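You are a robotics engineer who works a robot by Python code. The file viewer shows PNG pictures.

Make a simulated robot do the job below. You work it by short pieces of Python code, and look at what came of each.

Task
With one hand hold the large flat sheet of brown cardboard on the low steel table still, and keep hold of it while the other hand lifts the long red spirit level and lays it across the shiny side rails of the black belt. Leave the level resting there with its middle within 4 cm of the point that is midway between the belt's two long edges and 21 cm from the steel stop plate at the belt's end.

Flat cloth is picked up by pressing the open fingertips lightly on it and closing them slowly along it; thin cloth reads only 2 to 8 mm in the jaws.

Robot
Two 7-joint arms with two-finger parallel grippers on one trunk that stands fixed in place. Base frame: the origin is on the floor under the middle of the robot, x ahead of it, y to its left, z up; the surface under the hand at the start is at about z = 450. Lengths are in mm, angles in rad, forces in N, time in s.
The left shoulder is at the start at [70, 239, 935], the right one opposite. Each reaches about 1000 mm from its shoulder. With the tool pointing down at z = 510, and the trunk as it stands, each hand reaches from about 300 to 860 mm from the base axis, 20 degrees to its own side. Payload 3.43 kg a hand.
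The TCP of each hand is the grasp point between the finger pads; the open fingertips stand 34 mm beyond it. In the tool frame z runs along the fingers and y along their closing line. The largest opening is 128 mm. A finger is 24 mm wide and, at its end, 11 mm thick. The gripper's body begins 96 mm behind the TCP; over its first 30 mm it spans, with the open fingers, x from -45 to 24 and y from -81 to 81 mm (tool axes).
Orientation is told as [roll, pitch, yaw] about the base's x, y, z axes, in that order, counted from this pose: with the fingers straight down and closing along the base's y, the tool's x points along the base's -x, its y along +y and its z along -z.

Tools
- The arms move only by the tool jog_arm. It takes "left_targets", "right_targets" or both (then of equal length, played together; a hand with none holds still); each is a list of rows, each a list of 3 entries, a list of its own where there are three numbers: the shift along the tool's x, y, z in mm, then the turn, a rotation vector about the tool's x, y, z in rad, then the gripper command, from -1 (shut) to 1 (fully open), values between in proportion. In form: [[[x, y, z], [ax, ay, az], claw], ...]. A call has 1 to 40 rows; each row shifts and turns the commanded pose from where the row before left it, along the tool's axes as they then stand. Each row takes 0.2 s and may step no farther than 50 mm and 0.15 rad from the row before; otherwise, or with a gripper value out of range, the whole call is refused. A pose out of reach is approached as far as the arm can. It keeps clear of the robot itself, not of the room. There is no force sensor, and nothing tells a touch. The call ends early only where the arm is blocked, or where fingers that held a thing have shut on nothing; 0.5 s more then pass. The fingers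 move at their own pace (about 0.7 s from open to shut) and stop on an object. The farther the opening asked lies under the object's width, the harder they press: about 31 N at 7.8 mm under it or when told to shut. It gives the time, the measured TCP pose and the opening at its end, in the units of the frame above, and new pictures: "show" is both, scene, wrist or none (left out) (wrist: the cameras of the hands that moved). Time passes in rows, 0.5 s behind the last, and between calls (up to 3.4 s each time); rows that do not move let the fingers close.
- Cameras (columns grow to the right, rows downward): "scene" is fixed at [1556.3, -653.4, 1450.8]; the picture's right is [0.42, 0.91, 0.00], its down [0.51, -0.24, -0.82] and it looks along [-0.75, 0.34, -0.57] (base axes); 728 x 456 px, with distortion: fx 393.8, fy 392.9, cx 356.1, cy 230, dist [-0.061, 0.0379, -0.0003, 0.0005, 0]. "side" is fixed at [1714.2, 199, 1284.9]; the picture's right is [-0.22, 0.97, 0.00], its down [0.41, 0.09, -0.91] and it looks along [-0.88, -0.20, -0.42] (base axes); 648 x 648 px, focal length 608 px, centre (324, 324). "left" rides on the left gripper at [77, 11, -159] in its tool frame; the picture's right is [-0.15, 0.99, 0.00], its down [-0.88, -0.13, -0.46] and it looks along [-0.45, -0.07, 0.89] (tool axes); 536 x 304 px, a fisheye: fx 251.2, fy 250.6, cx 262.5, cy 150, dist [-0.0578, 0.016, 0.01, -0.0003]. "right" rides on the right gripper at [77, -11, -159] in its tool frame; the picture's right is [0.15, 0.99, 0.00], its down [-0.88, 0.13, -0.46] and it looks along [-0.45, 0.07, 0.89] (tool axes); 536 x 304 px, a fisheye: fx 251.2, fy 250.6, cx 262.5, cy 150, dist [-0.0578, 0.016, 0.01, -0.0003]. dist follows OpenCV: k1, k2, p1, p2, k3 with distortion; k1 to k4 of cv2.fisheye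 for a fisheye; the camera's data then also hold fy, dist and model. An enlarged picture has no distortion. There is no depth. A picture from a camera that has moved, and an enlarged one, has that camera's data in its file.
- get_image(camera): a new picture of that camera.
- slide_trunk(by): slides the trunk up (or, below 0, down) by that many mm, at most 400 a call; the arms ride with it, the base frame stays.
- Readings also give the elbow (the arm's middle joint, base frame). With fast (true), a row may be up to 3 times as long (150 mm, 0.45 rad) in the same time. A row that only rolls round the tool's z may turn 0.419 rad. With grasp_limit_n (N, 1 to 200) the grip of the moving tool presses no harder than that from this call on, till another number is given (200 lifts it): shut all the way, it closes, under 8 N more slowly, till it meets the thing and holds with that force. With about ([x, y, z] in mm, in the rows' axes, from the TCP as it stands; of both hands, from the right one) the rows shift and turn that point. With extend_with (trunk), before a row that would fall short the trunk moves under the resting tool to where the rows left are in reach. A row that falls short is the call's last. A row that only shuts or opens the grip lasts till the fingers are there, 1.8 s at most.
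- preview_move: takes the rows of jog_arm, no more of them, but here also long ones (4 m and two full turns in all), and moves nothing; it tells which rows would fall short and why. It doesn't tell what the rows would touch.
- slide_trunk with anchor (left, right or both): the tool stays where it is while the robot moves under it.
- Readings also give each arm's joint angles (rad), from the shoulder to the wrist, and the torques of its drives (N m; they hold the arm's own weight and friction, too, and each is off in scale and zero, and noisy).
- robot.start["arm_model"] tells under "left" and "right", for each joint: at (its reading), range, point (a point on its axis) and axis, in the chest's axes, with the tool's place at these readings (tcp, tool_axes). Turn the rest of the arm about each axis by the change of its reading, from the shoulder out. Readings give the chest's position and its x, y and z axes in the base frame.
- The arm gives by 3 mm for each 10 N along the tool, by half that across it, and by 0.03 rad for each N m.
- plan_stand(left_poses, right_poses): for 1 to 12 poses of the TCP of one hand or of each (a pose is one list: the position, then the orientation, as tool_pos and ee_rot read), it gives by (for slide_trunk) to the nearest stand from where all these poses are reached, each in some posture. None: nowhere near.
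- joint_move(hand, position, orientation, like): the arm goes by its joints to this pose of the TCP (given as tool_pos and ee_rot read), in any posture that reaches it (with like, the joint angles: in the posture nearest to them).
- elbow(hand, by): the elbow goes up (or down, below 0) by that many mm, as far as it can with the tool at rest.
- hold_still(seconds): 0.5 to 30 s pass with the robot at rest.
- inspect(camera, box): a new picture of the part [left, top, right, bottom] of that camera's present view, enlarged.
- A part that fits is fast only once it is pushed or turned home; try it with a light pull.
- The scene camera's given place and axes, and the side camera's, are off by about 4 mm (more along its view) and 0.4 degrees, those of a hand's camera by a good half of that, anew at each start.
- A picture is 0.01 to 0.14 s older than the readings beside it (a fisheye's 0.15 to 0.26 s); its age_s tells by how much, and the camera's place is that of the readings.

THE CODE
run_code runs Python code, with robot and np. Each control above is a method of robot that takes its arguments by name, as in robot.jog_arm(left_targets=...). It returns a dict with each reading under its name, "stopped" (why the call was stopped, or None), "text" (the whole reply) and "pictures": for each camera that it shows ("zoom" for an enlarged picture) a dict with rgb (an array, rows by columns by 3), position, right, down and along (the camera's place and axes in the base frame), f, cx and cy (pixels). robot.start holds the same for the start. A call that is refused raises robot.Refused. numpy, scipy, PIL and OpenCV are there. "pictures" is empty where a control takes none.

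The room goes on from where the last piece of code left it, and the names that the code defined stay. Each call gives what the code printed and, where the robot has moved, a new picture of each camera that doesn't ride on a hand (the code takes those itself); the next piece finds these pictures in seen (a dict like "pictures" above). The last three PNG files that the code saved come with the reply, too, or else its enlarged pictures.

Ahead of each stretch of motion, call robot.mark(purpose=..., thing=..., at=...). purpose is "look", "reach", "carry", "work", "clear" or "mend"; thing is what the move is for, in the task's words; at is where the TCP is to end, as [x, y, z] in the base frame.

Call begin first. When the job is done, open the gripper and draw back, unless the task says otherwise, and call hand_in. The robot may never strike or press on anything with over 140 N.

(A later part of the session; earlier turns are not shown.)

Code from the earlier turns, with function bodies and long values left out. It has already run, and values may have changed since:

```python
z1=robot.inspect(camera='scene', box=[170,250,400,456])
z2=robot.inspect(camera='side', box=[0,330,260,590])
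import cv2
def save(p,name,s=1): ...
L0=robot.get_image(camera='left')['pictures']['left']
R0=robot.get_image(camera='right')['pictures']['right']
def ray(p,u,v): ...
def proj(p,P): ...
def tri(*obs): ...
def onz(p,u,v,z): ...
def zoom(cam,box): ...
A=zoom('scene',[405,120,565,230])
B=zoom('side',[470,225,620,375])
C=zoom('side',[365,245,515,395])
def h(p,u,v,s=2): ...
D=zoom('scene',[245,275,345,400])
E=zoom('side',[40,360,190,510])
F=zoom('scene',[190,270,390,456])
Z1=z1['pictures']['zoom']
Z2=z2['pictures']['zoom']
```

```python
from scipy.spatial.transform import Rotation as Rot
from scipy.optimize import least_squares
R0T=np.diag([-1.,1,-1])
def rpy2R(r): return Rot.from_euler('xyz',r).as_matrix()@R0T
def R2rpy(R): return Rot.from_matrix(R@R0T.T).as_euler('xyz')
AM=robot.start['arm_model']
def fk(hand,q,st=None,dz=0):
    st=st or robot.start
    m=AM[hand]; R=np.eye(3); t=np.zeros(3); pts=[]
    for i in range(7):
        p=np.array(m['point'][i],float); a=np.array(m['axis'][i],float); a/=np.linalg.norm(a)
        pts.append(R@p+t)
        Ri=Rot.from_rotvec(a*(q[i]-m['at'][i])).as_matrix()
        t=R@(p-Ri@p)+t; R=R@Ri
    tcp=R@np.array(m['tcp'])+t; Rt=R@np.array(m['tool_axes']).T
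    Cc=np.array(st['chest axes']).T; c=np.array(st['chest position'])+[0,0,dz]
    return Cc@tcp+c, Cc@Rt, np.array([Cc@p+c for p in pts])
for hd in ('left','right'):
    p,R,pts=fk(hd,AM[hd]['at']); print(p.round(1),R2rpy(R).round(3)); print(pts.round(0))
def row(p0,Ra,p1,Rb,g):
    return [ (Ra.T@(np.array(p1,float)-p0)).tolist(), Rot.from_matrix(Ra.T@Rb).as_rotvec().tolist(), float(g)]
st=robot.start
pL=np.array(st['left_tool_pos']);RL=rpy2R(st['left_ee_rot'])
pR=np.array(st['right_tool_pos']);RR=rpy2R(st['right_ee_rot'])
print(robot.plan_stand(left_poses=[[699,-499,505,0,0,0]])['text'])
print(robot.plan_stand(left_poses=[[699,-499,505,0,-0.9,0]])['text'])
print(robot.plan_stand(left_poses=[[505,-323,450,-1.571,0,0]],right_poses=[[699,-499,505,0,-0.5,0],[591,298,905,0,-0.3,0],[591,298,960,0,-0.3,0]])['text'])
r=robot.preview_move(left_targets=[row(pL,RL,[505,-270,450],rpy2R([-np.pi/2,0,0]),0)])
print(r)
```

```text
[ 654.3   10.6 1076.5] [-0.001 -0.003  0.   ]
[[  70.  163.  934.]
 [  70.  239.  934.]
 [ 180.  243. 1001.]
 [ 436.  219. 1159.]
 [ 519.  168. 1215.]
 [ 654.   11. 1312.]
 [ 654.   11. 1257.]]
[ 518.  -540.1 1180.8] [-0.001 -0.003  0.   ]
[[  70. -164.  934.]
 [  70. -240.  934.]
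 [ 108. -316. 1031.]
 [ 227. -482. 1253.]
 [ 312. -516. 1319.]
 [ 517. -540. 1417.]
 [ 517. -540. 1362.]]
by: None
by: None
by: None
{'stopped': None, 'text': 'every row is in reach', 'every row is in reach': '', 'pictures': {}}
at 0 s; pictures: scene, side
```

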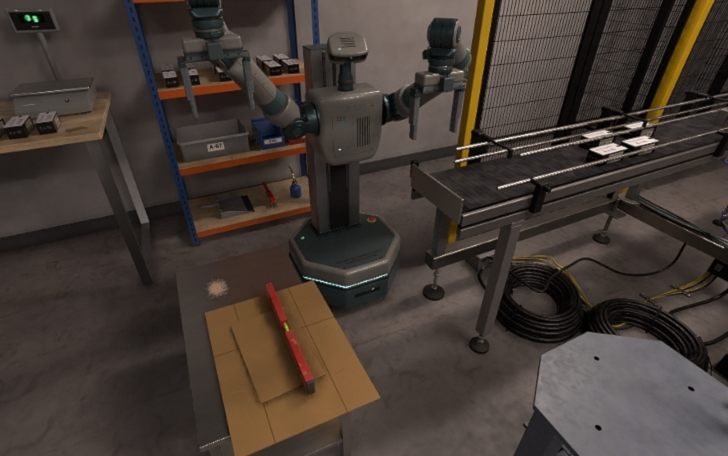

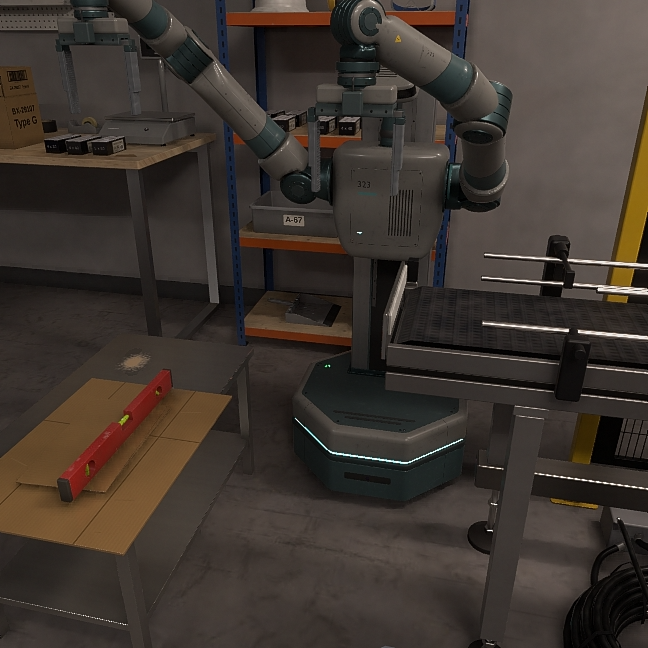

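```python
rng=np.random.default_rng(0)
def ik(hand,p,R,q0,dz=0,margin=0.0,w=0.0,st=None):
    lo=np.array(AM[hand]['range'])[:,0]+margin;hi=np.array(AM[hand]['range'])[:,1]-margin
    q0=np.clip(q0,lo+1e-4,hi-1e-4)
    def f(q):
        pp,RR_,_=fk(hand,q,st=st,dz=dz)
        return np.r_[pp-p,300*Rot.from_matrix(RR_@R.T).as_rotvec(),w*(q-q0)]
    s=least_squares(f,q0,bounds=(lo,hi),max_nfev=60)
    return s.x,np.linalg.norm(s.fun[:6])
def iks(hand,p,R,dz=0,n=8):
    lo=np.array(AM[hand]['range'])[:,0];hi=np.array(AM[hand]['range'])[:,1]
    out=[]
    for i in range(n):
        q,e=ik(hand,np.array(p,float),R,rng.uniform(lo,hi),dz)
        out.append((e,q))
    out.sort(key=lambda t:t[0]);return out
np.set_printoptions(suppress=True,linewidth=200)
import time;t0=time.time()
for nm,hd,pose in [('pinch','left',[505,-323,450,-1.571,0,0]),('grasp','right',[699,-499,505,0,-0.5,0]),('place','right',[591,298,905,0,-0.3,0]),('place2','right',[591,298,905,0,-0.6,0]),('place3','right',[591,298,905,0,-0.9,0])]:
    print(nm,robot.plan_stand(**{hd+'_poses':[pose]})['text'])
    for e,q in iks(hd,pose[:3],rpy2R(pose[3:]))[:5]:
        print('  ',round(e,1),q.round(2),fk(hd,q)[2][3].round(0))
print(time.time()-t0)
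```

```text
pinch by: -200.0
   0.0 [ 0.56 -0.14 -1.13  0.82 -0.7   0.72  2.63] [306. 150. 586.]
   0.0 [ 0.91 -0.15 -2.05  0.82  0.75  0.73  1.96] [393. 148. 666.]
   0.0 [ 0.81 -0.11 -1.78  0.82 -2.8  -0.66 -1.01] [372. 160. 640.]
   52.9 [ 0.37 -0.16 -0.78  1.16 -1.57  0.76 -3.  ] [242. 148. 551.]
   55.9 [ 0.75 -0.4   2.57  0.03 -0.98 -1.28 -0.86] [322.  88. 621.]
grasp by: 0.0
   0.0 [ 1.17  1.06 -1.57  1.45 -2.02  0.75 -2.55] [ 289. -597.  840.]
   0.0 [ 0.72  0.97 -0.84  1.45  0.95 -1.03  0.39] [ 260. -579.  751.]
   0.0 [ 0.6   0.89 -0.59  1.45  0.87 -1.14  0.29] [ 253. -560.  714.]
   0.0 [ 0.47  0.41  0.18  1.45 -2.73  1.51  2.93] [ 277. -417.  602.]
   185.1 [ 1.23  0.25  2.57  0.03  0.43  0.92 -3.  ] [ 448. -362.  771.]
place by: None
   15.4 [ 1.98 -0.4  -1.57  0.95  1.67 -1.56  1.35] [ 420.  -42. 1086.]
   15.4 [ 1.98 -0.4  -1.57  0.95  1.67 -1.56  1.35] [ 420.  -42. 1086.]
   15.4 [ 1.98 -0.4  -1.57  0.95 -1.47  1.56 -1.79] [ 420.  -42. 1086.]
   177.7 [ 2.69 -0.4  -2.57  1.71  0.76  0.28  3.  ] [ 263.  -56. 1271.]
   261.4 [ 1.93 -0.4   2.57  0.03 -2.07 -1.75  0.43] [ 455.  -89. 1050.]
place2 by: 100.0
   3.5 [ 1.97 -0.4  -1.57  1.15  1.37 -1.56  1.55] [ 421.  -42. 1084.]
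   151.6 [ 2.74 -0.4  -2.55  1.64 -2.86 -0.32  0.36] [ 247.  -55. 1280.]
   309.7 [ 1.08 -0.4  -0.35  1.52 -2.86  1.9   3.  ] [428. -62. 776.]
   309.7 [ 1.08 -0.4  -0.35  1.52 -2.86  1.9   3.  ] [428. -62. 776.]
   329.3 [-1.15  2.57  1.49  2.17  1.28 -0.93  1.63] [ 415. -446. 1085.]
place3 by: None
   2.4 [ 1.91 -0.4  -1.57  1.34  1.01 -1.66  1.72] [ 430.  -42. 1060.]
   2.4 [ 1.91 -0.4  -1.57  1.34  1.01 -1.66  1.72] [ 430.  -42. 1060.]
   2.4 [ 1.91 -0.4  -1.57  1.34  1.01 -1.66  1.72] [ 430.  -42. 1060.]
   2.4 [ 1.91 -0.4  -1.57  1.34 -2.13  1.66 -1.43] [ 430.  -42. 1060.]
   107.5 [ 1.03 -0.4  -1.04  1.72  2.86  1.93 -2.19] [406. -46. 750.]
2.0495617389678955
at 0 s; pictures: scene, side
```

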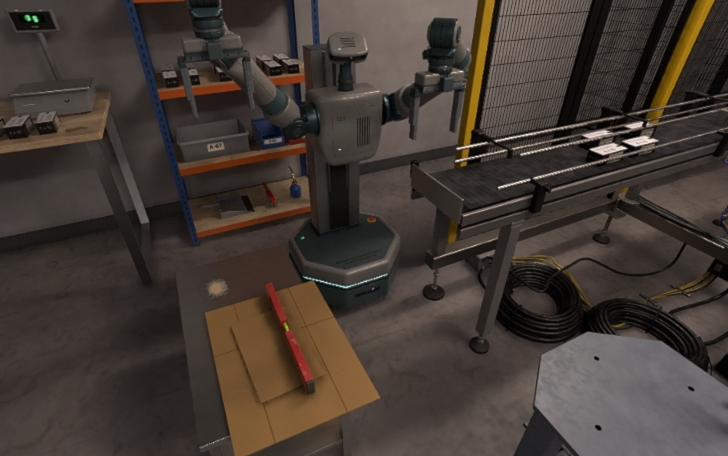

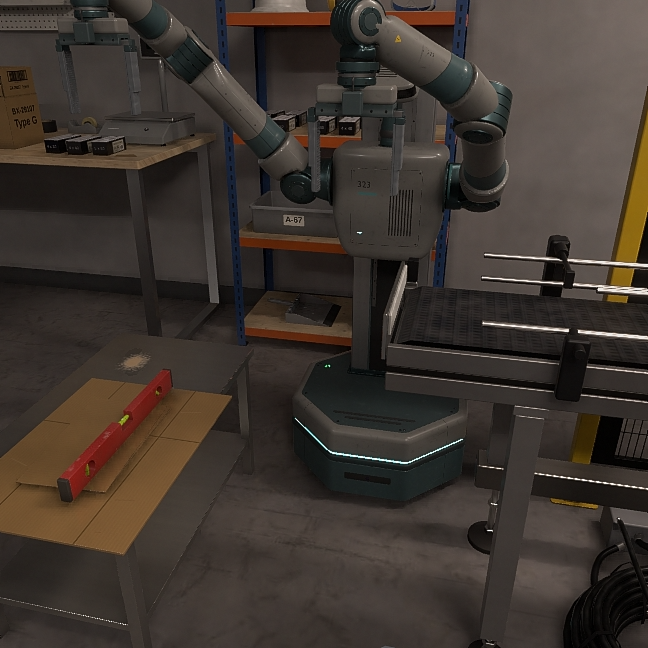

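```python
from scipy.optimize import minimize
def maxmargin(hand,p,R,q0,dz):
    lo=np.array(AM[hand]['range'])[:,0].copy();hi=np.array(AM[hand]['range'])[:,1]
    lo[3]=0.35
    def eq(x):
        pp,RR_,_=fk(hand,x[:7],dz=dz); return np.r_[(pp-p)/300,Rot.from_matrix(RR_@R.T).as_rotvec()]
    s=minimize(lambda x:-x[7],np.r_[q0,0],constraints=[{'type':'eq','fun':eq},{'type':'ineq','fun':lambda x:np.r_[x[:7]-lo-x[7],hi-x[:7]-x[7]]}],method='SLSQP')
    return s.x[:7],s.x[7],np.linalg.norm(eq(s.x))*300
TILT=np.arctan2(49,237)
def place_pose(thg,yaw,y,off,up=0,x=591):
    Rl=Rot.from_euler('y',TILT).as_matrix()@Rot.from_euler('z',yaw).as_matrix()
    c=np.array([x,y,886+up])
    return c+Rl@np.array([off,0,12]), Rl@rpy2R([0,-thg,0])
q0=np.array([1.97,-0.35,-1.57,1.15,1.37,-1.56,1.55])
for dz in (-50,0,50,100):
  for thg in (0.5,0.7,0.85):
    s=''
    for yaw,y,off in ((0,298,0),(0,288,0),(0,288,-40),(0.12,295,0),(0.2,300,0)):
        p,R=place_pose(thg,yaw,y,off,20)
        q,m,e=maxmargin('right',p,R,q0,dz); s+=' %6.3f(%.0f)'%(m,e)
    print(dz,thg,s)
G=zoom('side',[290,0,550,260]);H=zoom('scene',[170,0,490,200]);I=zoom('scene',[380,140,600,360])
save(G,'G.png',1.5);save(H,'H.png',2);save(I,'I.png',2)
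```

```text
-50 0.5  -0.132(0) -0.087(0) -0.037(0) -0.062(0) -0.049(0)
-50 0.7  -0.050(0) -0.018(0)  0.004(0)  0.016(0)  0.036(0)
-50 0.85  -0.022(0)  0.008(0)  0.018(0)  0.047(0)  0.071(0)
0 0.5  -0.083(0) -0.046(0) -0.011(0) -0.024(0) -0.013(0)
0 0.7  -0.029(0)  0.001(0)  0.015(0)  0.033(0)  0.051(0)
0 0.85  -0.011(0)  0.016(0)  0.021(0)  0.054(0)  0.078(0)
50 0.5  -0.056(0) -0.023(0)  0.004(0) -0.003(0)  0.008(0)
50 0.7  -0.018(0)  0.011(0)  0.020(0)  0.041(0)  0.060(0)
50 0.85  -0.007(0)  0.020(0)  0.019(0)  0.057(0)  0.080(0)
100 0.5  -0.041(0) -0.010(0)  0.012(0)  0.010(0)  0.020(0)
100 0.7  -0.012(0)  0.016(0)  0.021(0)  0.046(0)  0.064(0)
100 0.85  -0.006(0)  0.021(0)  0.016(0)  0.057(0)  0.080(0)
at 0 s; pictures: G.png, H.png, I.png
```

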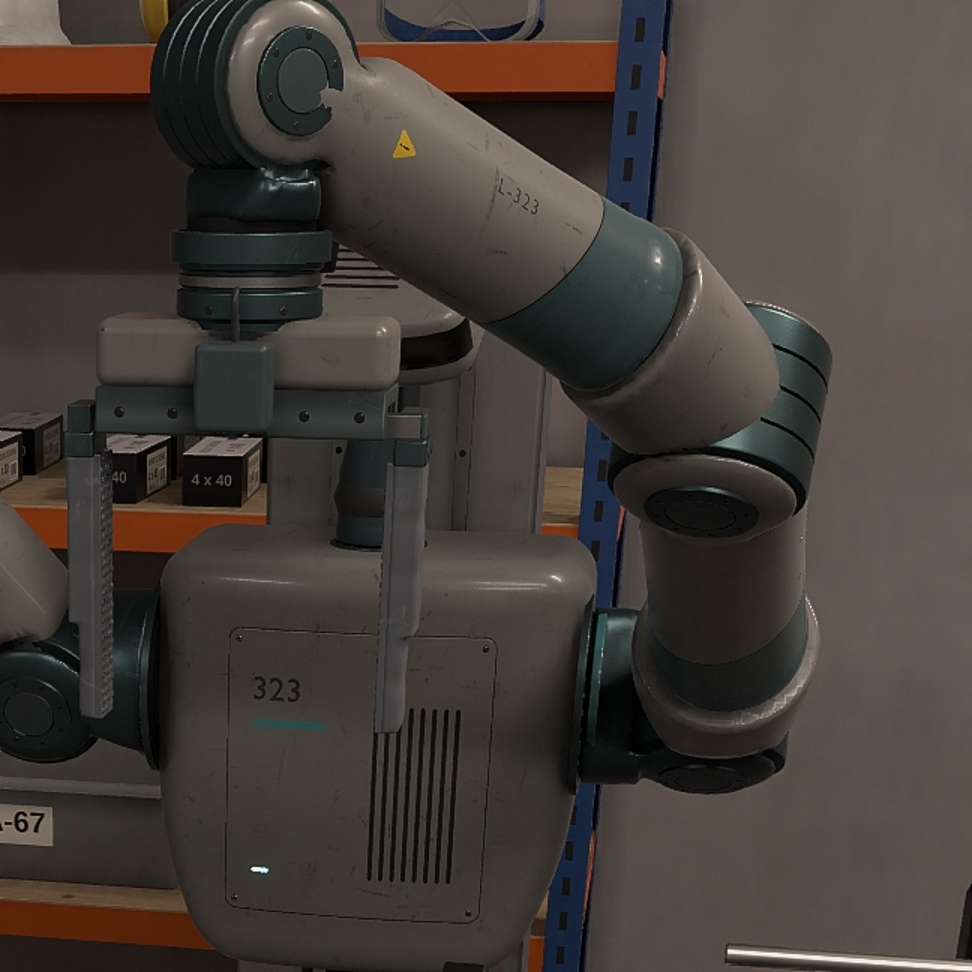

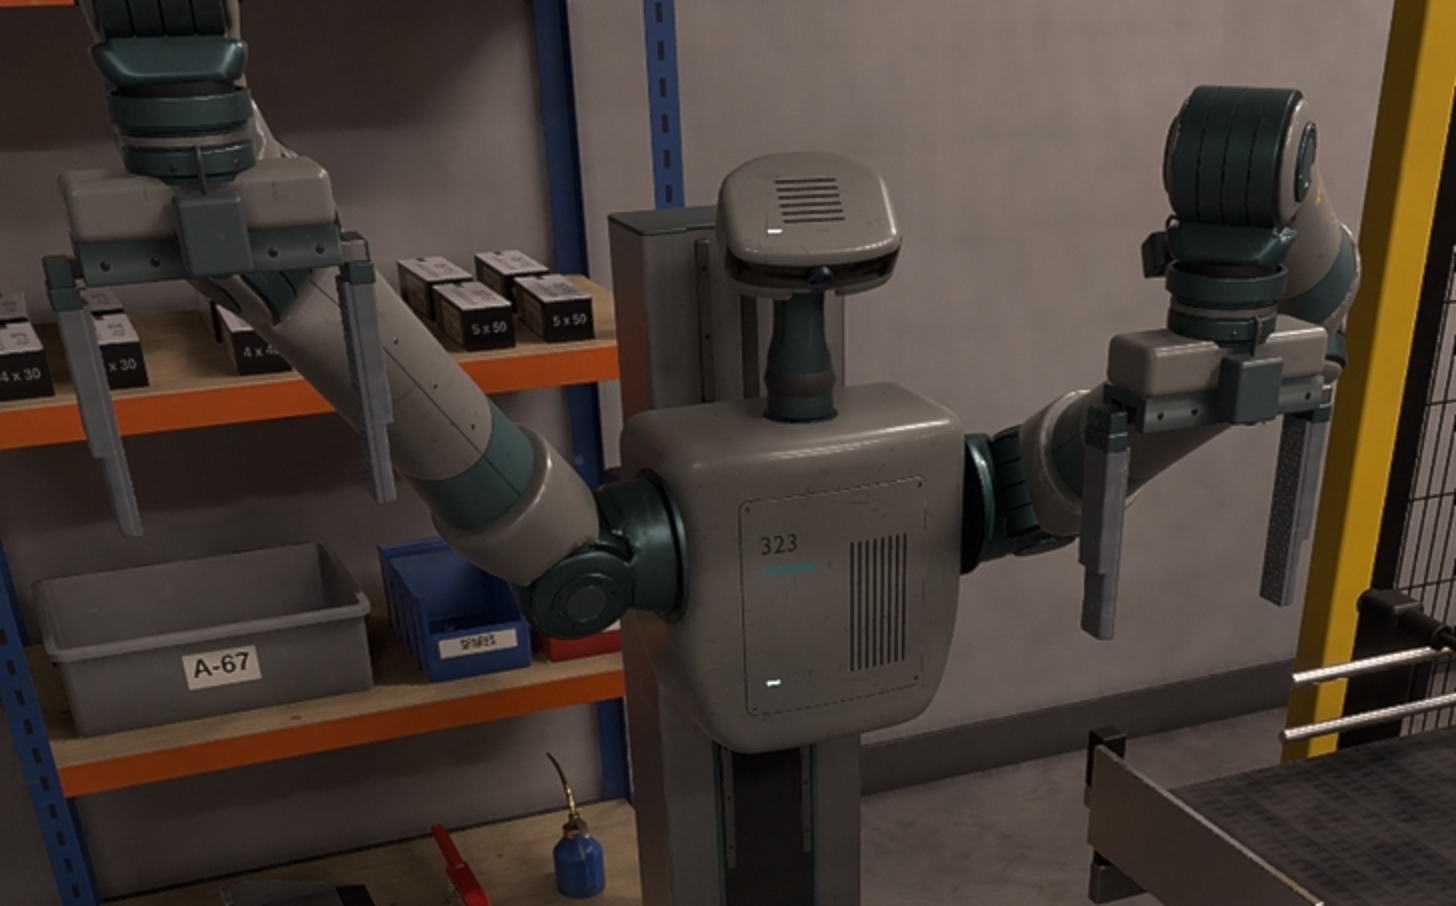

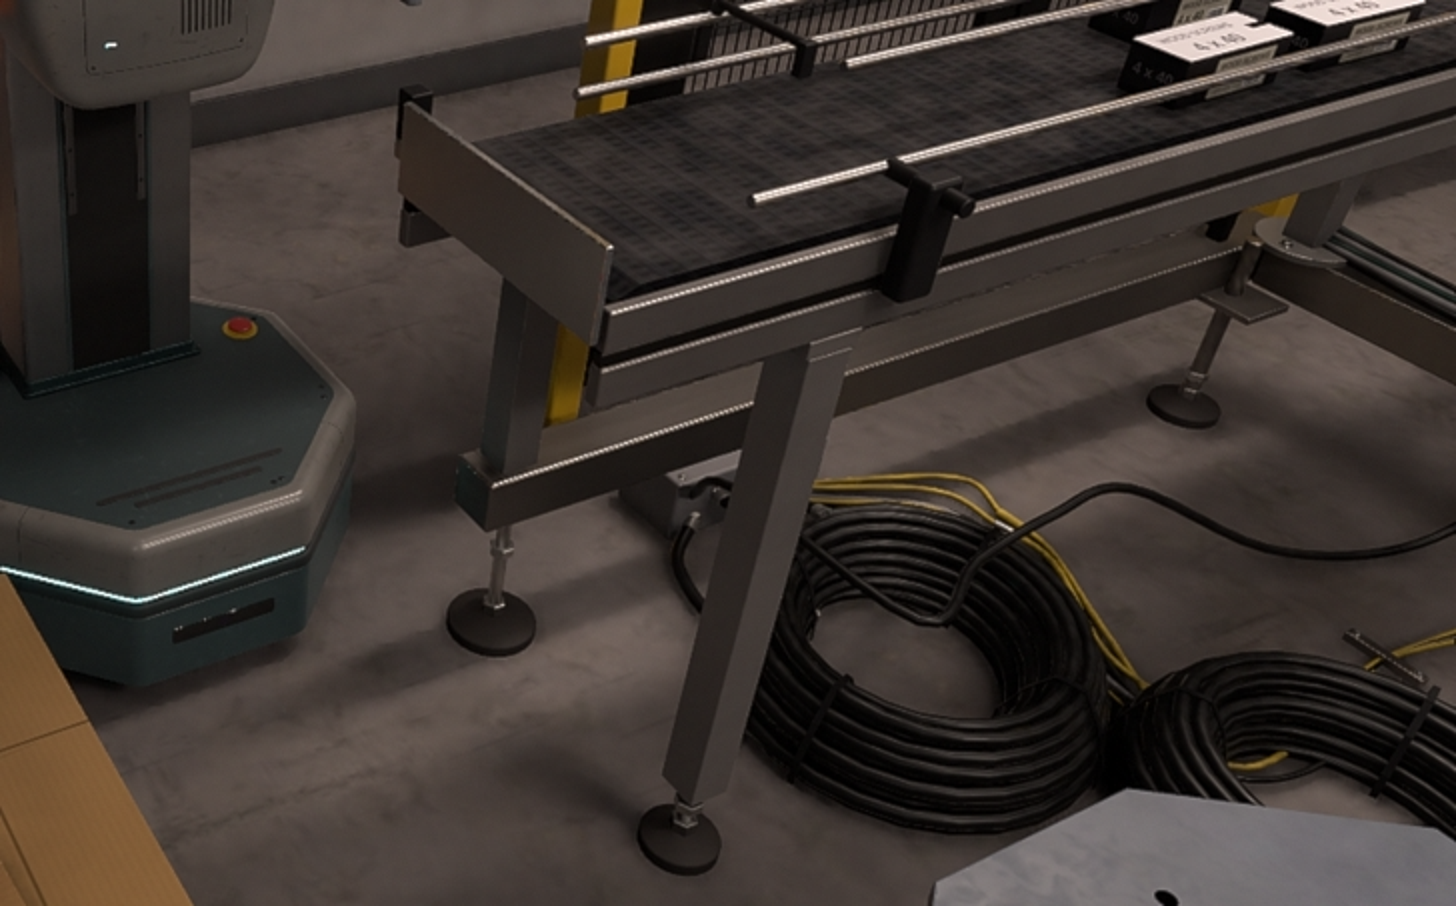

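```python
def rows_from(p0,Ra,way):
    out=[]
    for p,R,g in way:
        out.append(row(p0,Ra,p,R,g));p0=np.array(p,float);Ra=R
    return out
for thg in (0.55,0.7,0.8):
    for yaw,y,off in ((0,290,0),(0,290,-40),(0.12,298,0),(0.12,298,-40),(0.18,300,0)):
        Rg=rpy2R([0,-thg,0]); pg=np.array([699+off,-499,500.])
        pp,Rp=place_pose(thg,yaw,y,off,0); pu,_=place_pose(thg,yaw,y,off,50)
        way=[(pg+[0,0,100],Rg,0),(pg,Rg,0),(pg+[0,0,100],Rg,0),([680,-300,950],Rg,0),(pu,Rp,0),(pp,Rp,0)]
        print(thg,yaw,y,off,robot.preview_move(right_targets=rows_from(pR,RR,way))['text'])
for psi in (0,0.25,0.45,0.65):
    pose=[505,-323,450,-np.pi/2,0,psi]
    print(psi,robot.plan_stand(left_poses=[pose])['text'], robot.preview_move(left_targets=[row(pL,RL,pose[:3],rpy2R(pose[3:]),0)])['text'])
    for dz in (0,50):
        q,m,e=maxmargin('left',np.array(pose[:3]),rpy2R(pose[3:]),np.array([0.56,-0.14,-1.13,0.82,2.44,-0.72,-0.51]),dz)
        print('  ',dz,q.round(2),round(m,3),round(e,1),fk('left',q,dz=dz)[2][3].round(0))
S0=robot.start['pictures']['scene'];D0=robot.start['pictures']['side']
```

```text
0.55 0 290 0 right hand would fall short: row 2, 3, 5, 6 (row 2: joint 1 at its end (1 is at the shoulder); short by 54.0 mm and 0.0 rad; the last pose is in reach with the trunk moved by 100.0 mm; with extend_with the robot looks for a place from which the rows are in reach)
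0.55 0 290 -40 right hand would fall short: row 2, 5, 6 (row 2: joint 1 at its end (1 is at the shoulder); short by 38.0 mm and 0.0 rad; the last pose is in reach with the trunk moved by 100.0 mm; with extend_with the robot looks for a place from which the rows are in reach)
0.55 0.12 298 0 right hand would fall short: row 2, 3, 5, 6 (row 2: joint 1 at its end (1 is at the shoulder); short by 54.0 mm and 0.0 rad; the last pose is in reach with the trunk moved by 50.0 mm; with extend_with the robot looks for a place from which the rows are in reach)
0.55 0.12 298 -40 right hand would fall short: row 2, 5, 6 (row 2: joint 1 at its end (1 is at the shoulder); short by 38.0 mm and 0.0 rad; the last pose is in reach with the trunk moved by 100.0 mm; with extend_with the robot looks for a place from which the rows are in reach)
0.55 0.18 300 0 right hand would fall short: row 2, 3, 5, 6 (row 2: joint 1 at its end (1 is at the shoulder); short by 54.0 mm and 0.0 rad; the last pose is in reach with the trunk moved by 50.0 mm; with extend_with the robot looks for a place from which the rows are in reach)
0.7 0 290 0 right hand would fall short: row 2, 3, 5, 6 (row 2: joint 1 at its end (1 is at the shoulder); short by 58.0 mm and 0.0 rad; the last pose is in reach with the trunk moved by 50.0 mm; with extend_with the robot looks for a place from which the rows are in reach)
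0.7 0 290 -40 right hand would fall short: row 2, 5, 6 (row 2: joint 1 at its end (1 is at the shoulder); short by 39.0 mm and 0.0 rad; the last pose is in reach with the trunk moved by 100.0 mm; with extend_with the robot looks for a place from which the rows are in reach)
0.7 0.12 298 0 right hand would fall short: row 2, 3, 5, 6 (row 2: joint 1 at its end (1 is at the shoulder); short by 58.0 mm and 0.0 rad; the last pose is in reach with the trunk moved by 50.0 mm; with extend_with the robot looks for a place from which the rows are in reach)
0.7 0.12 298 -40 right hand would fall short: row 2, 5, 6 (row 2: joint 1 at its end (1 is at the shoulder); short by 39.0 mm and 0.0 rad; the last pose is in reach with the trunk moved by 100.0 mm; with extend_with the robot looks for a place from which the rows are in reach)
0.7 0.18 300 0 right hand would fall short: row 2, 3, 5, 6 (row 2: joint 1 at its end (1 is at the shoulder); short by 58.0 mm and 0.0 rad; the last pose is in reach with the trunk moved by 50.0 mm; with extend_with the robot looks for a place from which the rows are in reach)
0.8 0 290 0 right hand would fall short: row 2, 3, 5, 6 (row 2: joint 1, 7 at its end (1 is at the shoulder); short by 64.0 mm and 0.0 rad; the last pose is in reach with the trunk moved by 50.0 mm; with extend_with the robot looks for a place from which the rows are in reach)
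0.8 0 290 -40 right hand would fall short: row 2, 5, 6 (row 2: joint 1 at its end (1 is at the shoulder); short by 48.0 mm and 0.0 rad; the last pose is in reach with the trunk moved by 50.0 mm; with extend_with the robot looks for a place from which the rows are in reach)
0.8 0.12 298 0 right hand would fall short: row 2, 3, 5, 6 (row 2: joint 1, 7 at its end (1 is at the shoulder); short by 64.0 mm and 0.0 rad; the last pose is in reach with the trunk moved by 50.0 mm; with extend_with the robot looks for a place from which the rows are in reach)
0.8 0.12 298 -40 right hand would fall short: row 2, 5, 6 (row 2: joint 1 at its end (1 is at the shoulder); short by 48.0 mm and 0.0 rad; the last pose is in reach with the trunk moved by 50.0 mm; with extend_with the robot looks for a place from which the rows are in reach)
0.8 0.18 300 0 right hand would fall short: row 2, 3, 5, 6 (row 2: joint 1, 7 at its end (1 is at the shoulder); short by 64.0 mm and 0.0 rad; the last pose is in reach with the trunk moved by 50.0 mm; with extend_with the robot looks for a place from which the rows are in reach)
0 by: -200.0 every row is in reach
   0 [ 0.6  -0.13 -1.23  0.82  2.59 -0.69 -0.57] 0.275 0.0 [316. 155. 592.]
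   50 [ 0.59 -0.28 -1.09  0.41  2.55 -0.93 -0.75] 0.064 0.0 [307.  92. 657.]
0.25 by: -200.0 every row is in reach
   0 [ 0.44 -0.09 -1.12  1.04  2.56 -0.39 -0.65] 0.307 0.0 [265. 170. 558.]
   50 [ 0.43 -0.18 -1.06  0.77  2.64 -0.57 -0.84] 0.222 0.0 [258. 135. 613.]
0.45 by: -100.0 every row is in reach
   0 [ 0.3  -0.13 -1.01  1.13  2.59 -0.23 -0.85] 0.269 0.0 [213. 155. 538.]
   50 [ 0.29 -0.21 -0.93  0.89  2.67 -0.41 -1.01] 0.196 0.0 [208. 126. 593.]
0.65 by: -100.0 every row is in reach
   0 [ 0.14 -0.24 -0.83  1.16  2.7  -0.16 -1.19] 0.164 0.0 [150. 115. 531.]
   50 [ 0.16 -0.29 -0.75  0.93  2.75 -0.34 -1.31] 0.109 0.0 [156.  94. 589.]
at 0 s; pictures: scene, side
```

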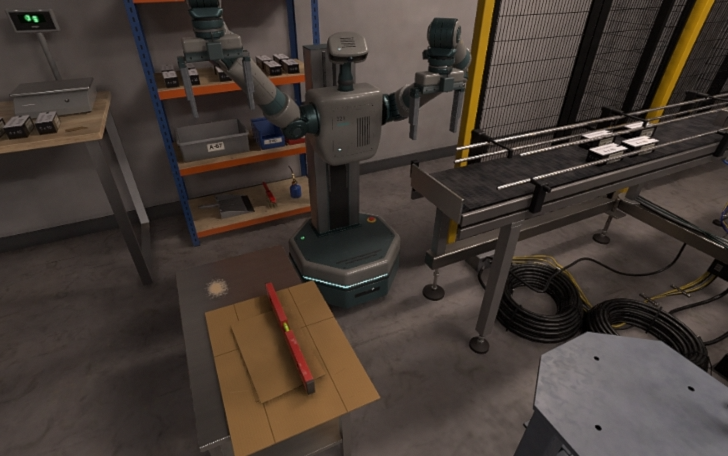

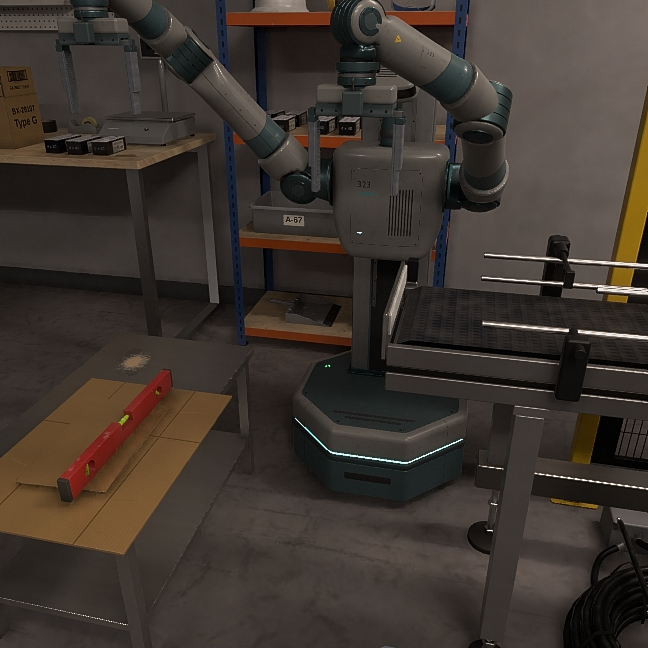

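```python
print('yellow post foot',onz(D0,578,498,0))
print('block top',tri(h(A,150,343),h(C,424,124)))
print('frame bottom far', onz(A,125/2,658/2,700),'near',tri(h(I,592,404),h(C,175,1250)))
print('far foot',onz(I,492/2,622/2,10),onz(D0,490,535,10))
print('beam end',tri(h(I,494,486),h(D0,477,467,1)))
BOX={'belt':([425,80,690],[752,2000,850]),'rail':([462,250,820],[482,2000,888]),'rail2':([700,250,820],[720,2000,840]),'post':([372,378,720],[470,430,918]),'rod':([470,392,860],[605,418,905]),
 'leg':([425,235,0],[500,330,700]),'beam':([425,200,330],[520,2000,440]),'table':([175,-812,0],[950,-364,450]),'sheet':([466,-732,444],[1012,-328,455]),'level':([472,-511,460],[926,-488,516])}
def dbox(P,b):
    lo,hi=np.array(b[0]),np.array(b[1]); d=np.maximum(lo-P,P-hi)
    return np.linalg.norm(np.maximum(d,0),axis=-1)+np.minimum(d.max(-1),0)
def spheres(hand,q,dz,st=None,w=128):
    p,R,pts=fk(hand,q,dz=dz,st=st);S=[]
    for t in np.linspace(0,1,10): S.append((pts[1]+t*(pts[3]-pts[1]),56))
    S.append((pts[3],68))
    for t in np.linspace(0,1,7): S.append((pts[4]+t*(pts[5]-pts[4]),52))
    sg=1 if hand=='left' else -1
    for v,r in [([0,0,-180],42),([77,11*sg,-165],28),([-8,0,-120],42),([0,50,-120],36),([0,-50,-120],36)]+[([0,s*(w/2+7),z],14) for s in(-1,1) for z in (-90,-60,-30,0,22)]:
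        S.append((p+R@np.array(v),r))
    return np.array([s[0] for s in S]),np.array([s[1] for s in S])
def clear(hand,q,dz,st=None,w=128,skip=()):
    P,r=spheres(hand,q,dz,st,w)
    o=[((dbox(P,b)-r).min(),k,int((dbox(P,b)-r).argmin())) for k,b in BOX.items() if k not in skip]
    return min(o)
def pathinfo(hand,qa,qb,dz,n=41,verbose=False):
    ps=np.array([fk(hand,qa+t*(qb-qa),dz=dz)[0] for t in np.linspace(0,1,n)])
    u=(ps[-1]-ps[0]);u/=np.linalg.norm(u)
    dev=np.linalg.norm(np.cross(ps-ps[0],u),axis=1).max()
    cl=[clear(hand,qa+t*(qb-qa),dz) for t in np.linspace(0,1,n)]
    if verbose:
        for i in range(0,n,4): print(ps[i].round(0),fk(hand,qa+i/(n-1)*(qb-qa),dz=dz)[2][3].round(0),cl[i])
    return round(dev),min(cl)
qL0=np.array(AM['left']['at']);qR0=np.array(AM['right']['at'])
for psi in (0.25,0.45):
    Rp=rpy2R([-np.pi/2,0,psi]); pp=np.array([505,-323,450.])-60*Rp[:,2]
    q,m,e=maxmargin('left',pp,Rp,np.array([0.56,-0.14,-1.13,0.82,2.44,-0.72,-0.51]),50)
    print(psi,q.round(2),m,clear('left',q,50))
    for dz in (50,150,200,250,300): print('   ',dz,pathinfo('left',qL0,q,dz))
```

```text
yellow post foot [102.1 635.7   0. ]
block top (array([427. , 107.8, 842.3]), [2.3, 2.3])
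frame bottom far [465.3  84.2 700. ] near (array([742.8,  93.5, 695.3]), [0.1, 0.1])
far foot [348.8 353.5  10. ] [333.  366.5  10. ]
beam end (array([375.4, 303.5, 271.8]), [0.5, 0.5])
0.25 [ 0.35 -0.03 -1.02  1.02  2.49 -0.53 -0.69] 0.372324332748174 (np.float64(63.29069236437164), 'sheet', 32)
    50 (89, (np.float64(-116.2008169024017), 'belt', 11))
    150 (89, (np.float64(-112.31238275184597), 'belt', 11))
    200 (89, (np.float64(-93.35190311513264), 'belt', 11))
    250 (89, (np.float64(-80.94189855280615), 'belt', 12))
    300 (89, (np.float64(-55.61482368090407), 'belt', 12))
0.45 [ 0.2  -0.07 -0.92  1.13  2.53 -0.36 -0.87] 0.3360275193085405 (np.float64(61.216235204405166), 'table', 32)
    50 (107, (np.float64(-104.96704475612407), 'belt', 11))
    150 (107, (np.float64(-98.72741412533169), 'belt', 11))
    200 (107, (np.float64(-87.39158748773832), 'belt', 11))
    250 (107, (np.float64(-65.80413897938543), 'belt', 12))
    300 (107, (np.float64(-48.582670755158006), 'belt', 12))
at 0 s; pictures: none, as the robot has not moved
```

```python
BOX['fence']=([-800,590,0],[150,2000,2200])
def fkv(hand,Q,dz=0,st=None):
    st=st or robot.start
    m=AM[hand];n=len(Q);R=np.tile(np.eye(3),(n,1,1));t=np.zeros((n,3));pts=[]
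    for i in range(7):
        p=np.array(m['point'][i],float); a=np.array(m['axis'][i],float); a/=np.linalg.norm(a)
        pts.append(R@p+t)
        Ri=Rot.from_rotvec(np.outer(Q[:,i]-m['at'][i],a)).as_matrix()
        t=np.einsum('nij,nj->ni',R,p-Ri@p)+t;R=R@Ri
    tcp=R@np.array(m['tcp'])+t;Rt=R@np.array(m['tool_axes']).T
    Cc=np.array(st['chest axes']).T;c=np.array(st['chest position'])+[0,0,dz]
    return tcp@Cc.T+c,Cc@Rt,np.stack(pts,1)@Cc.T+c
def sphv(hand,Q,dz,w=128,st=None):
    p,R,pts=fkv(hand,Q,dz,st);S=[];r=[]
    for t in np.linspace(0,1,10): S.append(pts[:,1]+t*(pts[:,3]-pts[:,1]));r.append(56)
    S.append(pts[:,3]);r.append(68)
    for t in np.linspace(0,1,7): S.append(pts[:,4]+t*(pts[:,5]-pts[:,4]));r.append(52)
    sg=1 if hand=='left' else -1
    for v,rr in [([0,0,-180],42),([77,11*sg,-165],28),([-8,0,-120],42),([0,50,-120],36),([0,-50,-120],36)]+[([0,s*(w/2+7),z],14) for s in(-1,1) for z in (-90,-60,-30,0,22)]:
        S.append(p+R@np.array(v));r.append(rr)
    return np.stack(S,1),np.array(r),p,R
def clv(hand,Q,dz,w=128,st=None):
    P,r,p,R=sphv(hand,Q,dz,w,st)
    env=np.min([(dbox(P,b)-r).min(1) for b in BOX.values()],0)
    body=[([-40,-150,725+dz],[165,150,1050+dz]),([-40,-85,1050+dz],[170,85,1300+dz]),([-200,-110,0],[10,110,1200]),([-330,-300,0],[340,300,270])]
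    sf=np.min([(dbox(P[:,10:],b)-r[10:]).min(1) for b in body],0)
    return env,sf,p,R
def seg(qa,qb,n=25): return qa+np.linspace(0,1,n)[:,None]*(qb-qa)
def dev(p):
    u=p[-1]-p[0];L=np.linalg.norm(u);u=u/L;s=np.clip((p-p[0])@u,0,L)
    return np.linalg.norm(p-p[0]-s[:,None]*u,axis=1)
loL=np.array(AM['left']['range'])[:,0];hiL=np.array(AM['left']['range'])[:,1]
qg=q.copy()
t0=time.time()
for dz in (50,150,200,250):
    res=[]
    for k in range(6):
        x0=(qL0+qg)/2+rng.normal(0,0.3,7); x0[1]=[-0.3,1.2][k%2]; x0[3]=[1.3,2.0][k%2]
        def con(x):
            o=[]
            for a,b in((qL0,x),(x,qg)):
                e,s,p,R=clv('left',seg(a,b),dz);o+=[e-30,s-15,185-dev(p)]
            return np.concatenate(o)/100
        s=minimize(lambda x:np.sum((x-qL0)**2+(x-qg)**2),np.clip(x0,loL+.05,hiL-.05),bounds=list(zip(loL+.05,hiL-.05)),constraints={'type':'ineq','fun':con},method='SLSQP',options={'maxiter':60})
        res.append((round(con(s.x).min()*100),round(s.fun,2),s.x.round(2),fk('left',s.x,dz=dz)[0].round(0),fk('left',s.x,dz=dz)[2][3].round(0)))
    print(dz)
    for r in res: print('  ',r)
print(time.time()-t0)
```

```text
50
   (-88, np.float64(26.71), array([ 1.18, -0.35, -1.69,  2.04,  2.37,  1.11, -2.  ]), array([ 280., -388.,  993.]), array([429.,  61., 830.]))
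   (-157, np.float64(12.27), array([ 1.09,  1.2 , -2.08,  2.  ,  1.9 , -1.48, -0.19]), array([135., 396., 544.]), array([224., 628., 886.]))
   (-103, np.float64(18.02), array([ 1.4 , -0.35, -1.89,  1.98,  2.27,  0.75, -1.01]), array([ 196., -413.,  903.]), array([454.,  63., 908.]))
   (-146, np.float64(10.94), array([ 1.07,  1.2 , -1.58,  2.  ,  2.58, -0.99,  0.17]), array([379., 199., 690.]), array([233., 627., 895.]))
   (-157, np.float64(16.67), array([ 0.67,  0.92,  0.29,  1.41,  1.44, -1.96,  1.01]), array([584., 578., 851.]), array([253., 585., 806.]))
   (-220, np.float64(43.66), array([ 1.08,  1.28, -0.96,  2.46,  0.9 ,  1.91,  2.  ]), array([ 202.,  395., 1150.]), array([209., 642., 931.]))
150
   (-73, np.float64(9.19), array([ 1.17, -0.35, -2.52,  0.94,  2.66, -1.08, -0.  ]), array([ 323., -150.,  490.]), array([424.,  74., 905.]))
   (-150, np.float64(10.45), array([ 1.44,  1.2 , -1.08,  2.  ,  2.27, -1.18,  0.03]), array([ 508.,  233., 1060.]), array([ 252.,  628., 1077.]))
   (-73, np.float64(6.05), array([ 0.74, -0.35, -1.63,  0.98,  2.22, -1.19, -0.  ]), array([ 188., -364.,  654.]), array([331.,  61., 793.]))
   (-442, np.float64(49.64), array([-0.78, -0.35,  2.52,  2.46,  0.73, -1.18,  0.28]), array([-368.,  523., 1043.]), array([-237.,  110.,  813.]))
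   (-74, np.float64(5.96), array([ 0.77, -0.35, -1.61,  0.96,  2.22, -1.18, -0.  ]), array([ 216., -369.,  659.]), array([341.,  61., 803.]))
   (-156, np.float64(11.19), array([ 0.94,  1.16, -0.57,  1.95,  2.56, -0.85,  0.  ]), array([ 545.,  235., 1139.]), array([239., 624., 996.]))
200
   (-56, np.float64(19.4), array([ 1.57, -0.35, -2.52,  1.65,  0.07, -1.4 ,  0.  ]), array([ 608., -212.,  775.]), array([ 466.,   74., 1107.]))
   (-150, np.float64(56.37), array([-0.72,  0.9 ,  1.95,  2.33,  1.87, -1.96,  2.95]), array([ 198.,  582., 1094.]), array([-99., 595., 961.]))
   (-70, np.float64(20.21), array([ 1.64, -0.35, -2.4 ,  2.19,  2.74,  0.81, -0.  ]), array([ 223., -256.,  784.]), array([ 465.,   71., 1136.]))
   (-130, np.float64(10.92), array([ 0.83,  1.2 , -1.46,  2.  ,  1.98, -1.33, -0.29]), array([278., 296., 715.]), array([ 209.,  627., 1012.]))
   (-723, np.float64(122.59), array([ 2.92,  2.52,  2.52,  0.08, -2.81, -1.96, -2.95]), array([161., 565., 519.]), array([ 16., 475., 779.]))
   (-157, np.float64(10.57), array([ 1.31,  1.18, -0.73,  1.98,  2.33, -1.18, -0.  ]), array([ 500.,  237., 1200.]), array([ 254.,  627., 1110.]))
250
   (-165, np.float64(90.06), array([ 2.92, -0.35, -2.52,  2.46, -2.81,  1.96, -0.31]), array([ 474.,  -46., 1406.]), array([ 184.,   74., 1564.]))
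   (-355, np.float64(101.01), array([ 2.8 , -0.27,  2.37,  0.16, -2.65, -1.84,  2.78]), array([ 530.,  150., 1734.]), array([ 233.,  148., 1571.]))
   (-47, np.float64(30.68), array([ 1.95, -0.35, -2.52,  2.46,  2.57,  1.62,  0.3 ]), array([ 336., -197., 1008.]), array([ 447.,   74., 1308.]))
   (-130, np.float64(11.98), array([ 1.49,  1.21, -0.82,  2.24,  2.22, -1.18, -0.  ]), array([ 424.,  200., 1237.]), array([ 243.,  632., 1194.]))
   (-161, np.float64(35.16), array([ 0.71,  0.92, -0.29,  1.49, -0.27,  0.35, -2.07]), array([ 763.,  462., 1238.]), array([ 268.,  574., 1001.]))
   (-139, np.float64(11.06), array([ 0.71,  1.2 , -1.22,  2.  ,  2.44, -0.86,  0.23]), array([402., 197., 858.]), array([ 198.,  627., 1052.]))
15.395841121673584
at 0 s; pictures: none, as the robot has not moved
```

```python
from scipy.optimize import differential_evolution
print(qg.round(2),[a.round(0) for a in clv('left',np.array([qL0,qg]),50)[:2]])
def score(X,dz,qa,qb,n=14):
    # X: (m,k,7) waypoints
    m,k,_=X.shape
    W=np.concatenate([np.tile(qa,(m,1,1)),X,np.tile(qb,(m,1,1))],1)
    t=np.linspace(0,1,n)[None,None,:,None]
    Q=W[:,:-1,None]+t*(W[:,1:,None]-W[:,:-1,None])
    e,s,p,R=clv('left',Q.reshape(-1,7),dz)
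    e=e.reshape(m,-1).min(1);s=s.reshape(m,-1).min(1)
    L=np.linalg.norm(np.diff(W,axis=1),axis=2).sum(1)
    return e,s,L
t0=time.time()
for dz in (50,150,200,250,300,350):
    def f(x):
        X=x.T.reshape(-1,1,7);e,s,L=score(X,dz,qL0,qg)
        return -np.minimum(np.minimum(e,s+15),35)+5*L
    r=differential_evolution(f,list(zip(loL+.04,hiL-.04)),vectorized=True,updating='deferred',popsize=12,maxiter=70,seed=1,polish=False)
    print(dz,r.x.round(2),[a.round(1) for a in score(r.x.reshape(1,1,7),dz,qL0,qg,50)],fk('left',r.x,dz=dz)[0].round(0),fk('left',r.x,dz=dz)[2][3].round(0),time.time()-t0)
```

```text
[ 0.2  -0.07 -0.92  1.13  2.53 -0.36 -0.87] [array([206.,  61.]), array([229., 111.])]
50 [ 1.18 -0.36 -1.6   1.05  2.16 -1.46  0.05] [array([-55.5]), array([111.4]), array([3.4])] [ 317. -310.  660.] [429.  57. 835.] 3.8551340103149414
150 [ 0.96 -0.36 -1.51  0.82  2.38 -1.11 -0.06] [array([-29.1]), array([111.4]), array([3.4])] [ 363. -403.  732.] [391.  57. 864.] 8.04655146598816
200 [ 0.87 -0.36 -1.45  1.1   2.34 -0.98 -0.15] [array([-1.9]), array([111.4]), array([3.3])] [ 274. -433.  859.] [369.  57. 885.] 13.004992246627808
250 [ 0.78 -0.36 -1.45  0.98  2.3  -0.94 -0.21] [array([29.7]), array([111.4]), array([3.3])] [ 291. -441.  843.] [346.  57. 910.] 17.507279872894287
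300 [ 0.56 -0.29 -1.03  1.1   2.35 -0.64 -0.43] [array([41.]), array([111.4]), array([3.3])] [ 459. -422.  965.] [298.  89. 903.] 20.624562978744507
350 [ 0.62 -0.24 -1.12  1.04  2.4  -0.78 -0.47] [array([37.7]), array([111.4]), array([3.2])] [ 446. -399.  974.] [320. 110. 960.] 25.068180322647095
at 0 s; pictures: none, as the robot has not moved
```

```python
def ik_fix(hand,p,R,q0,dz,j,val):
    lo=np.array(AM[hand]['range'])[:,0];hi=np.array(AM[hand]['range'])[:,1]
    def f(q):
        pp,RR_,_=fk(hand,q,dz=dz)
        return np.r_[pp-p,300*Rot.from_matrix(RR_@R.T).as_rotvec(),100*(q[j]-val)]
    s=least_squares(f,np.clip(q0,lo+1e-3,hi-1e-3),bounds=(lo,hi));return s.x,np.linalg.norm(s.fun)
for psi in (0.45,0.6,0.75):
  for up in (0,80):
    Rp=rpy2R([-np.pi/2,0,psi]); tip=np.array([515,-354,450.+up]); pp=tip-(34+65)*Rp[:,2]
    for j3 in (-0.6,-1.0,-1.4,-1.8):
        q,e=ik_fix('left',pp,Rp,qg,50,2,j3)
        print(psi,up,j3,q.round(2),round(e,1),fk('left',q,dz=50)[2][3].round(0),'cl@50',clv('left',q[None],50)[0].round(0),[int(clv('left',seg(qL0,q,60),dz)[0].min()) for dz in (300,350,400)])
```

```text
0.45 0 -0.6 [ 0.05 -0.19 -0.6   1.16  1.91 -0.54 -0.53] 0.0 [119. 142. 569.] cl@50 [64.] [-34, -3, 28]
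0.45 0 -1.0 [ 0.22 -0.03 -1.    1.16  2.73 -0.32 -1.  ] 0.0 [179. 200. 571.] cl@50 [64.] [-51, -32, 4]
0.45 0 -1.4 [ 0.28  0.01 -1.1   1.19  2.86 -0.27 -1.05] 32.6 [201. 216. 576.] cl@50 [63.] [-51, -34, 0]
0.45 0 -1.8 [ 0.33  0.05 -1.17  1.23  2.86 -0.21 -0.98] 69.2 [220. 229. 582.] cl@50 [62.] [-57, -32, 0]
0.45 80 -0.6 [-0.   -0.18 -0.6   1.46  1.44 -0.51 -0.02] 0.0 [ 96. 144. 566.] cl@50 [30.] [-13, 22, 62]
0.45 80 -1.0 [ 0.21  0.03 -1.    1.46  1.91 -0.14 -0.15] 0.0 [178. 224. 569.] cl@50 [30.] [-42, -4, 36]
0.45 80 -1.4 [ 0.33  0.09 -1.17  1.48  2.86 -0.02 -0.95] 25.2 [222. 249. 583.] cl@50 [31.] [-44, -4, 33]
0.45 80 -1.8 [ 0.73  0.12 -1.8   1.46  1.73  0.56  0.65] 0.0 [352. 259. 661.] cl@50 [5.] [-40, -3, 35]
0.6 0 -0.6 [-0.04 -0.23 -0.6   1.19  2.06 -0.4  -0.75] 0.0 [ 82. 123. 571.] cl@50 [60.] [-22, 10, 47]
0.6 0 -1.0 [ 0.1  -0.09 -0.91  1.2   2.86 -0.25 -1.28] 9.6 [131. 175. 564.] cl@50 [60.] [-48, -10, 23]
0.6 0 -1.4 [ 0.14 -0.05 -0.97  1.24  2.86 -0.2  -1.21] 46.5 [146. 191. 564.] cl@50 [59.] [-47, -15, 20]
0.6 0 -1.8 [ 0.19 -0.01 -1.04  1.28  2.86 -0.14 -1.14] 83.2 [165. 206. 567.] cl@50 [58.] [-45, -19, 19]
0.6 80 -0.6 [-0.1  -0.24 -0.6   1.49  1.39 -0.37 -0.09] 0.0 [ 54. 119. 572.] cl@50 [24.] [-3, 36, 77]
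0.6 80 -1.0 [ 0.12 -0.02 -1.    1.49  1.72  0.03 -0.05] 0.0 [141. 204. 562.] cl@50 [24.] [-28, 9, 49]
0.6 80 -1.4 [ 0.39  0.09 -1.4   1.49  1.75  0.39  0.24] 0.0 [240. 244. 590.] cl@50 [24.] [-39, 1, 43]
0.6 80 -1.8 [ 0.67  0.08 -1.8   1.49  1.92  0.72  0.41] 0.0 [332. 241. 644.] cl@50 [24.] [-29, 9, 51]
0.75 0 -0.6 [-0.11 -0.29 -0.6   1.18  2.41 -0.33 -1.18] 0.0 [ 52.  98. 579.] cl@50 [52.] [-12, 25, 62]
0.75 0 -1.0 [-0.04 -0.2  -0.77  1.21  2.86 -0.24 -1.47] 24.3 [ 78. 133. 568.] cl@50 [53.] [-24, 9, 47]
0.75 0 -1.4 [-0.01 -0.15 -0.83  1.25  2.86 -0.19 -1.41] 61.5 [ 89. 150. 564.] cl@50 [55.] [-28, 3, 43]
0.75 0 -1.8 [ 0.03 -0.11 -0.89  1.29  2.86 -0.13 -1.33] 98.6 [105. 167. 562.] cl@50 [53.] [-37, 0, 38]
0.75 80 -0.6 [-0.2  -0.31 -0.6   1.48  1.52 -0.23 -0.32] 0.0 [ 18.  89. 585.] cl@50 [17.] [10, 47, 88]
0.75 80 -1.0 [ 0.04 -0.09 -1.    1.48  1.59  0.18 -0.03] 0.0 [106. 175. 561.] cl@50 [17.] [-19, 18, 59]
0.75 80 -1.4 [ 0.32  0.02 -1.4   1.48  1.81  0.55  0.1 ] 0.0 [211. 217. 579.] cl@50 [17.] [-26, 13, 53]
0.75 80 -1.8 [ 0.61  0.01 -1.8   1.48  2.    0.9   0.28] 0.0 [310. 214. 629.] cl@50 [17.] [-19, 21, 62]
at 0 s; pictures: none, as the robot has not moved
```

```python
print('bench leg foot',onz(S0,147,283,0),'bench corner',tri((S0,101,138),(D0,135,167)))
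print('shelf foot',onz(S0,196,244,0),onz(D0,240,345,0))
# bundle adjustment of the four cameras' mounts on shared points
def camname(p):
    pos=np.array(p['position'])
    if p.get('_cam'): return p['_cam']
    if abs(pos[0]-1556.3)<1: return 'scene'
    if abs(pos[0]-1714.2)<1: return 'side'
L0['_cam']='left';R0['_cam']='right'
PTS={
'railU':[h(A,485,249),h(B,123,261)],'railL':[h(A,471,352),h(B,99,458)],'railN':[h(A,821,568),h(B,106,853),h(L0,799,198)],'railM':[h(A,1008,293),h(B,1096,565)],
'plN':[h(A,538,660),h(C,176,603),h(L0,628,251)],'plF':[h(A,132,370),h(C,328,142)],'plB':[h(A,506,856),h(C,156,987)],'beltN':[h(A,600,733),h(C,394,822)],
'knob':[h(A,1257,582),h(B,950,1124)],'hang':[h(A,937,250),h(B,868,405)],
'r1':[h(D,806,768),h(E,170,1016)],'r2':[h(D,859,749),h(E,250,1029)],'r3':[h(D,522,64),h(E,1058,86)],'r4':[h(D,562,54),h(E,1120,95)],
'n1':[h(D,661,409),h(E,623,537)],'n2':[h(D,707,393),h(E,696,547)],'n3':[h(D,628,332),h(E,720,436)],'n4':[h(D,675,318),h(E,797,444)],
'cb1':[h(D,823,864),h(E,186,1218)],'cb2':[h(D,873,845),h(E,270,1231)],
'vial':[h(D,668,374),h(E,718,521),h(R0,533,218),h(L0,236,206)],
's--':[h(D,82,274),h(E,449,156),h(R0,421,71),h(L0,138,117)],'s-+':[h(D,863,39),h(Z2,578,164,1),h(R0,647,102),h(L0,302,49)],
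's++':[h(D,1339,884),h(Z2,308,557,1),h(R0,590,359)],'cross':[h(D,812,366),h(E,1028,664),h(R0,572,202),h(L0,274,175)],'sm':[h(D,947,713),h(E,567,1143)],
}
def tipP(p,R,sy,yy,xx): return p+R@np.array([xx,sy*yy,34])
KN=[(tipP(pL,RL,-1,69.5,-12),h(G,96,717,1.5)),(tipP(pL,RL,1,69.5,-12),h(G,388,732,1.5)),
    (tipP(pL,RL,-1,69.5,-12),h(H,1106,639)),(tipP(pL,RL,1,69.5,-12),h(H,1288,605)),
    (tipP(pR,RR,-1,69.5,-12),h(H,133,536)),(tipP(pR,RR,1,69.5,-12),h(H,388,502))]
for P,(p,u,v) in KN: print((proj(p,P)[0]-[u,v])/p['f']*np.linalg.norm(P-p['position']))
CN=['scene','side','left','right']
def corr(p,c):
    q=dict(p);Rm=np.array([p['right'],p['down'],p['along']],float).T
    Rn=Rm@Rot.from_rotvec(c[3:]).as_matrix()
    q['position']=np.array(p['position'])+Rm@c[:3];q['right'],q['down'],q['along']=Rn.T;q['_cam']=camname(p);return q
def BA(PTS,KN):
    names=list(PTS);X0=np.array([tri(*PTS[n])[0] for n in names])
    def f(x):
        cs=x[:24].reshape(4,6);X=x[24:].reshape(-1,3);r=[]
        for i in range(4):
            k=1 if i<2 else 0.55
            r+=list(cs[i,:3]/(np.array([2.5,2.5,4])*k))+list(cs[i,3:]/(0.0045*k))
        def res(P,ob,s):
            p,u,v=ob;ci=CN.index(camname(p))
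            return list((proj(corr(p,cs[ci]),P)[0]-[u,v])/p['f']/(s if ci<2 else 0.004))
        for n,P in zip(names,X):
            for ob in PTS[n]: r+=res(P,ob,0.0006)
        for P,ob in KN: r+=res(P,ob,0.0012)
        return np.array(r)
    s=least_squares(f,np.r_[np.zeros(24),X0.ravel()],x_scale=np.r_[np.tile([1,1,1,.001,.001,.001],4),np.ones(X0.size)],loss='soft_l1')
    return s.x[:24].reshape(4,6),dict(zip(names,s.x[24:].reshape(-1,3))),s
CS,XP,s=BA(PTS,KN);print(CS.round(4),s.cost)
for k,v in XP.items(): print(k,v.round(1))
```

```text
bench leg foot [ -374.9 -1032.9     0. ] bench corner (array([-327.6, -978.5,  853.9]), [8.0, 8.0])
shelf foot [-640.1 -742.2    0. ] [-647.9 -740.4    0. ]
[-6.57837883 -1.13624201]
[-6.05475007 -1.35795296]
[ 3.90112296 -4.1784302 ]
[ 2.97976376 -3.97522216]
[ 2.84524004 -6.14225624]
[ 1.42919996 -5.43137257]
[[ 0.7028 -0.0876 -0.0176  0.0037  0.0006  0.0036]
 [-1.9265 -0.6683 -0.9334  0.0002 -0.0021 -0.0049]
 [-0.5598  0.8739  0.9401 -0.0023 -0.0012 -0.0024]
 [ 0.2126 -0.2308 -0.0881  0.0006  0.0005  0.0005]] 10.762739667731012
railU [481.9 248.9 885.8]
railL [483.  248.8 836.3]
railN [714.4 249.9 836.5]
railM [598.9 449.4 873.2]
plN [744.2  83.2 849.3]
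plF [457.4  81.6 849.8]
plB [745.5  83.2 761.5]
beltN [735.2 129.4 800.5]
knob [798.3 399.4 836.5]
hang [599.8 398.5 904.2]
r1 [ 917.4 -509.2  518. ]
r2 [ 918.4 -488.4  518.8]
r3 [ 486.2 -509.5  519.5]
r4 [ 486.5 -489.6  519.1]
n1 [ 726.9 -509.5  519.6]
n2 [ 726.8 -489.1  519.7]
n3 [ 678.  -510.3  518.9]
n4 [ 677.4 -488.7  518.4]
cb1 [ 926.  -509.2  468. ]
cb2 [ 925.5 -488.7  467.3]
vial [ 700.4 -499.5  509.1]
s-- [ 473.4 -729.1  458.4]
s-+ [ 472.2 -330.8  458.5]
s++ [1010.8 -329.2  457.1]
cross [ 677.4 -429.6  459. ]
sm [ 881.6 -441.1  465.6]
at 0 s; pictures: none, as the robot has not moved
```

```python
robot.mark(purpose='reach',thing='large flat sheet of brown cardboard',at=[500,-323,456])
st=robot.slide_trunk(by=380,anchor='both')
print(st['text'])
```

```text
time: 6.2
left_tool_pos: [658.3, 9.4, 1072.6]
left_ee_rot: [0.003, 0.003, -0.002]
left_gripper_width: 128.1
left_joint angles: [1.632, 0.236, -1.677, 1.415, 1.642, -1.489, 1.175]
left_joint torques: [31.15, 2.33, 8.81, -0.58, -0.4, 0.28, -0.08]
left_elbow: [491.6, 309.8, 1337.3]
right_tool_pos: [522.2, -541.5, 1177.6]
right_ee_rot: [0.003, 0.003, 0.0]
right_gripper_width: 127.9
right_joint angles: [-0.459, 2.094, 0.276, 1.737, 2.009, -1.279, 0.293]
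right_joint torques: [15.13, 18.01, 7.97, -3.6, -0.16, 0.06, 0.09]
right_elbow: [197.7, -607.3, 1501.9]
trunk travel left (down, up): [-795.0, 145.0]
chest position: [5.0, -1.1, 1314.5]
chest axes: [[1.0, 0.0, -0.004], [0.0, 1.0, 0.0018], [0.004, -0.0018, 1.0]]
at 6 s; pictures: scene, side
```

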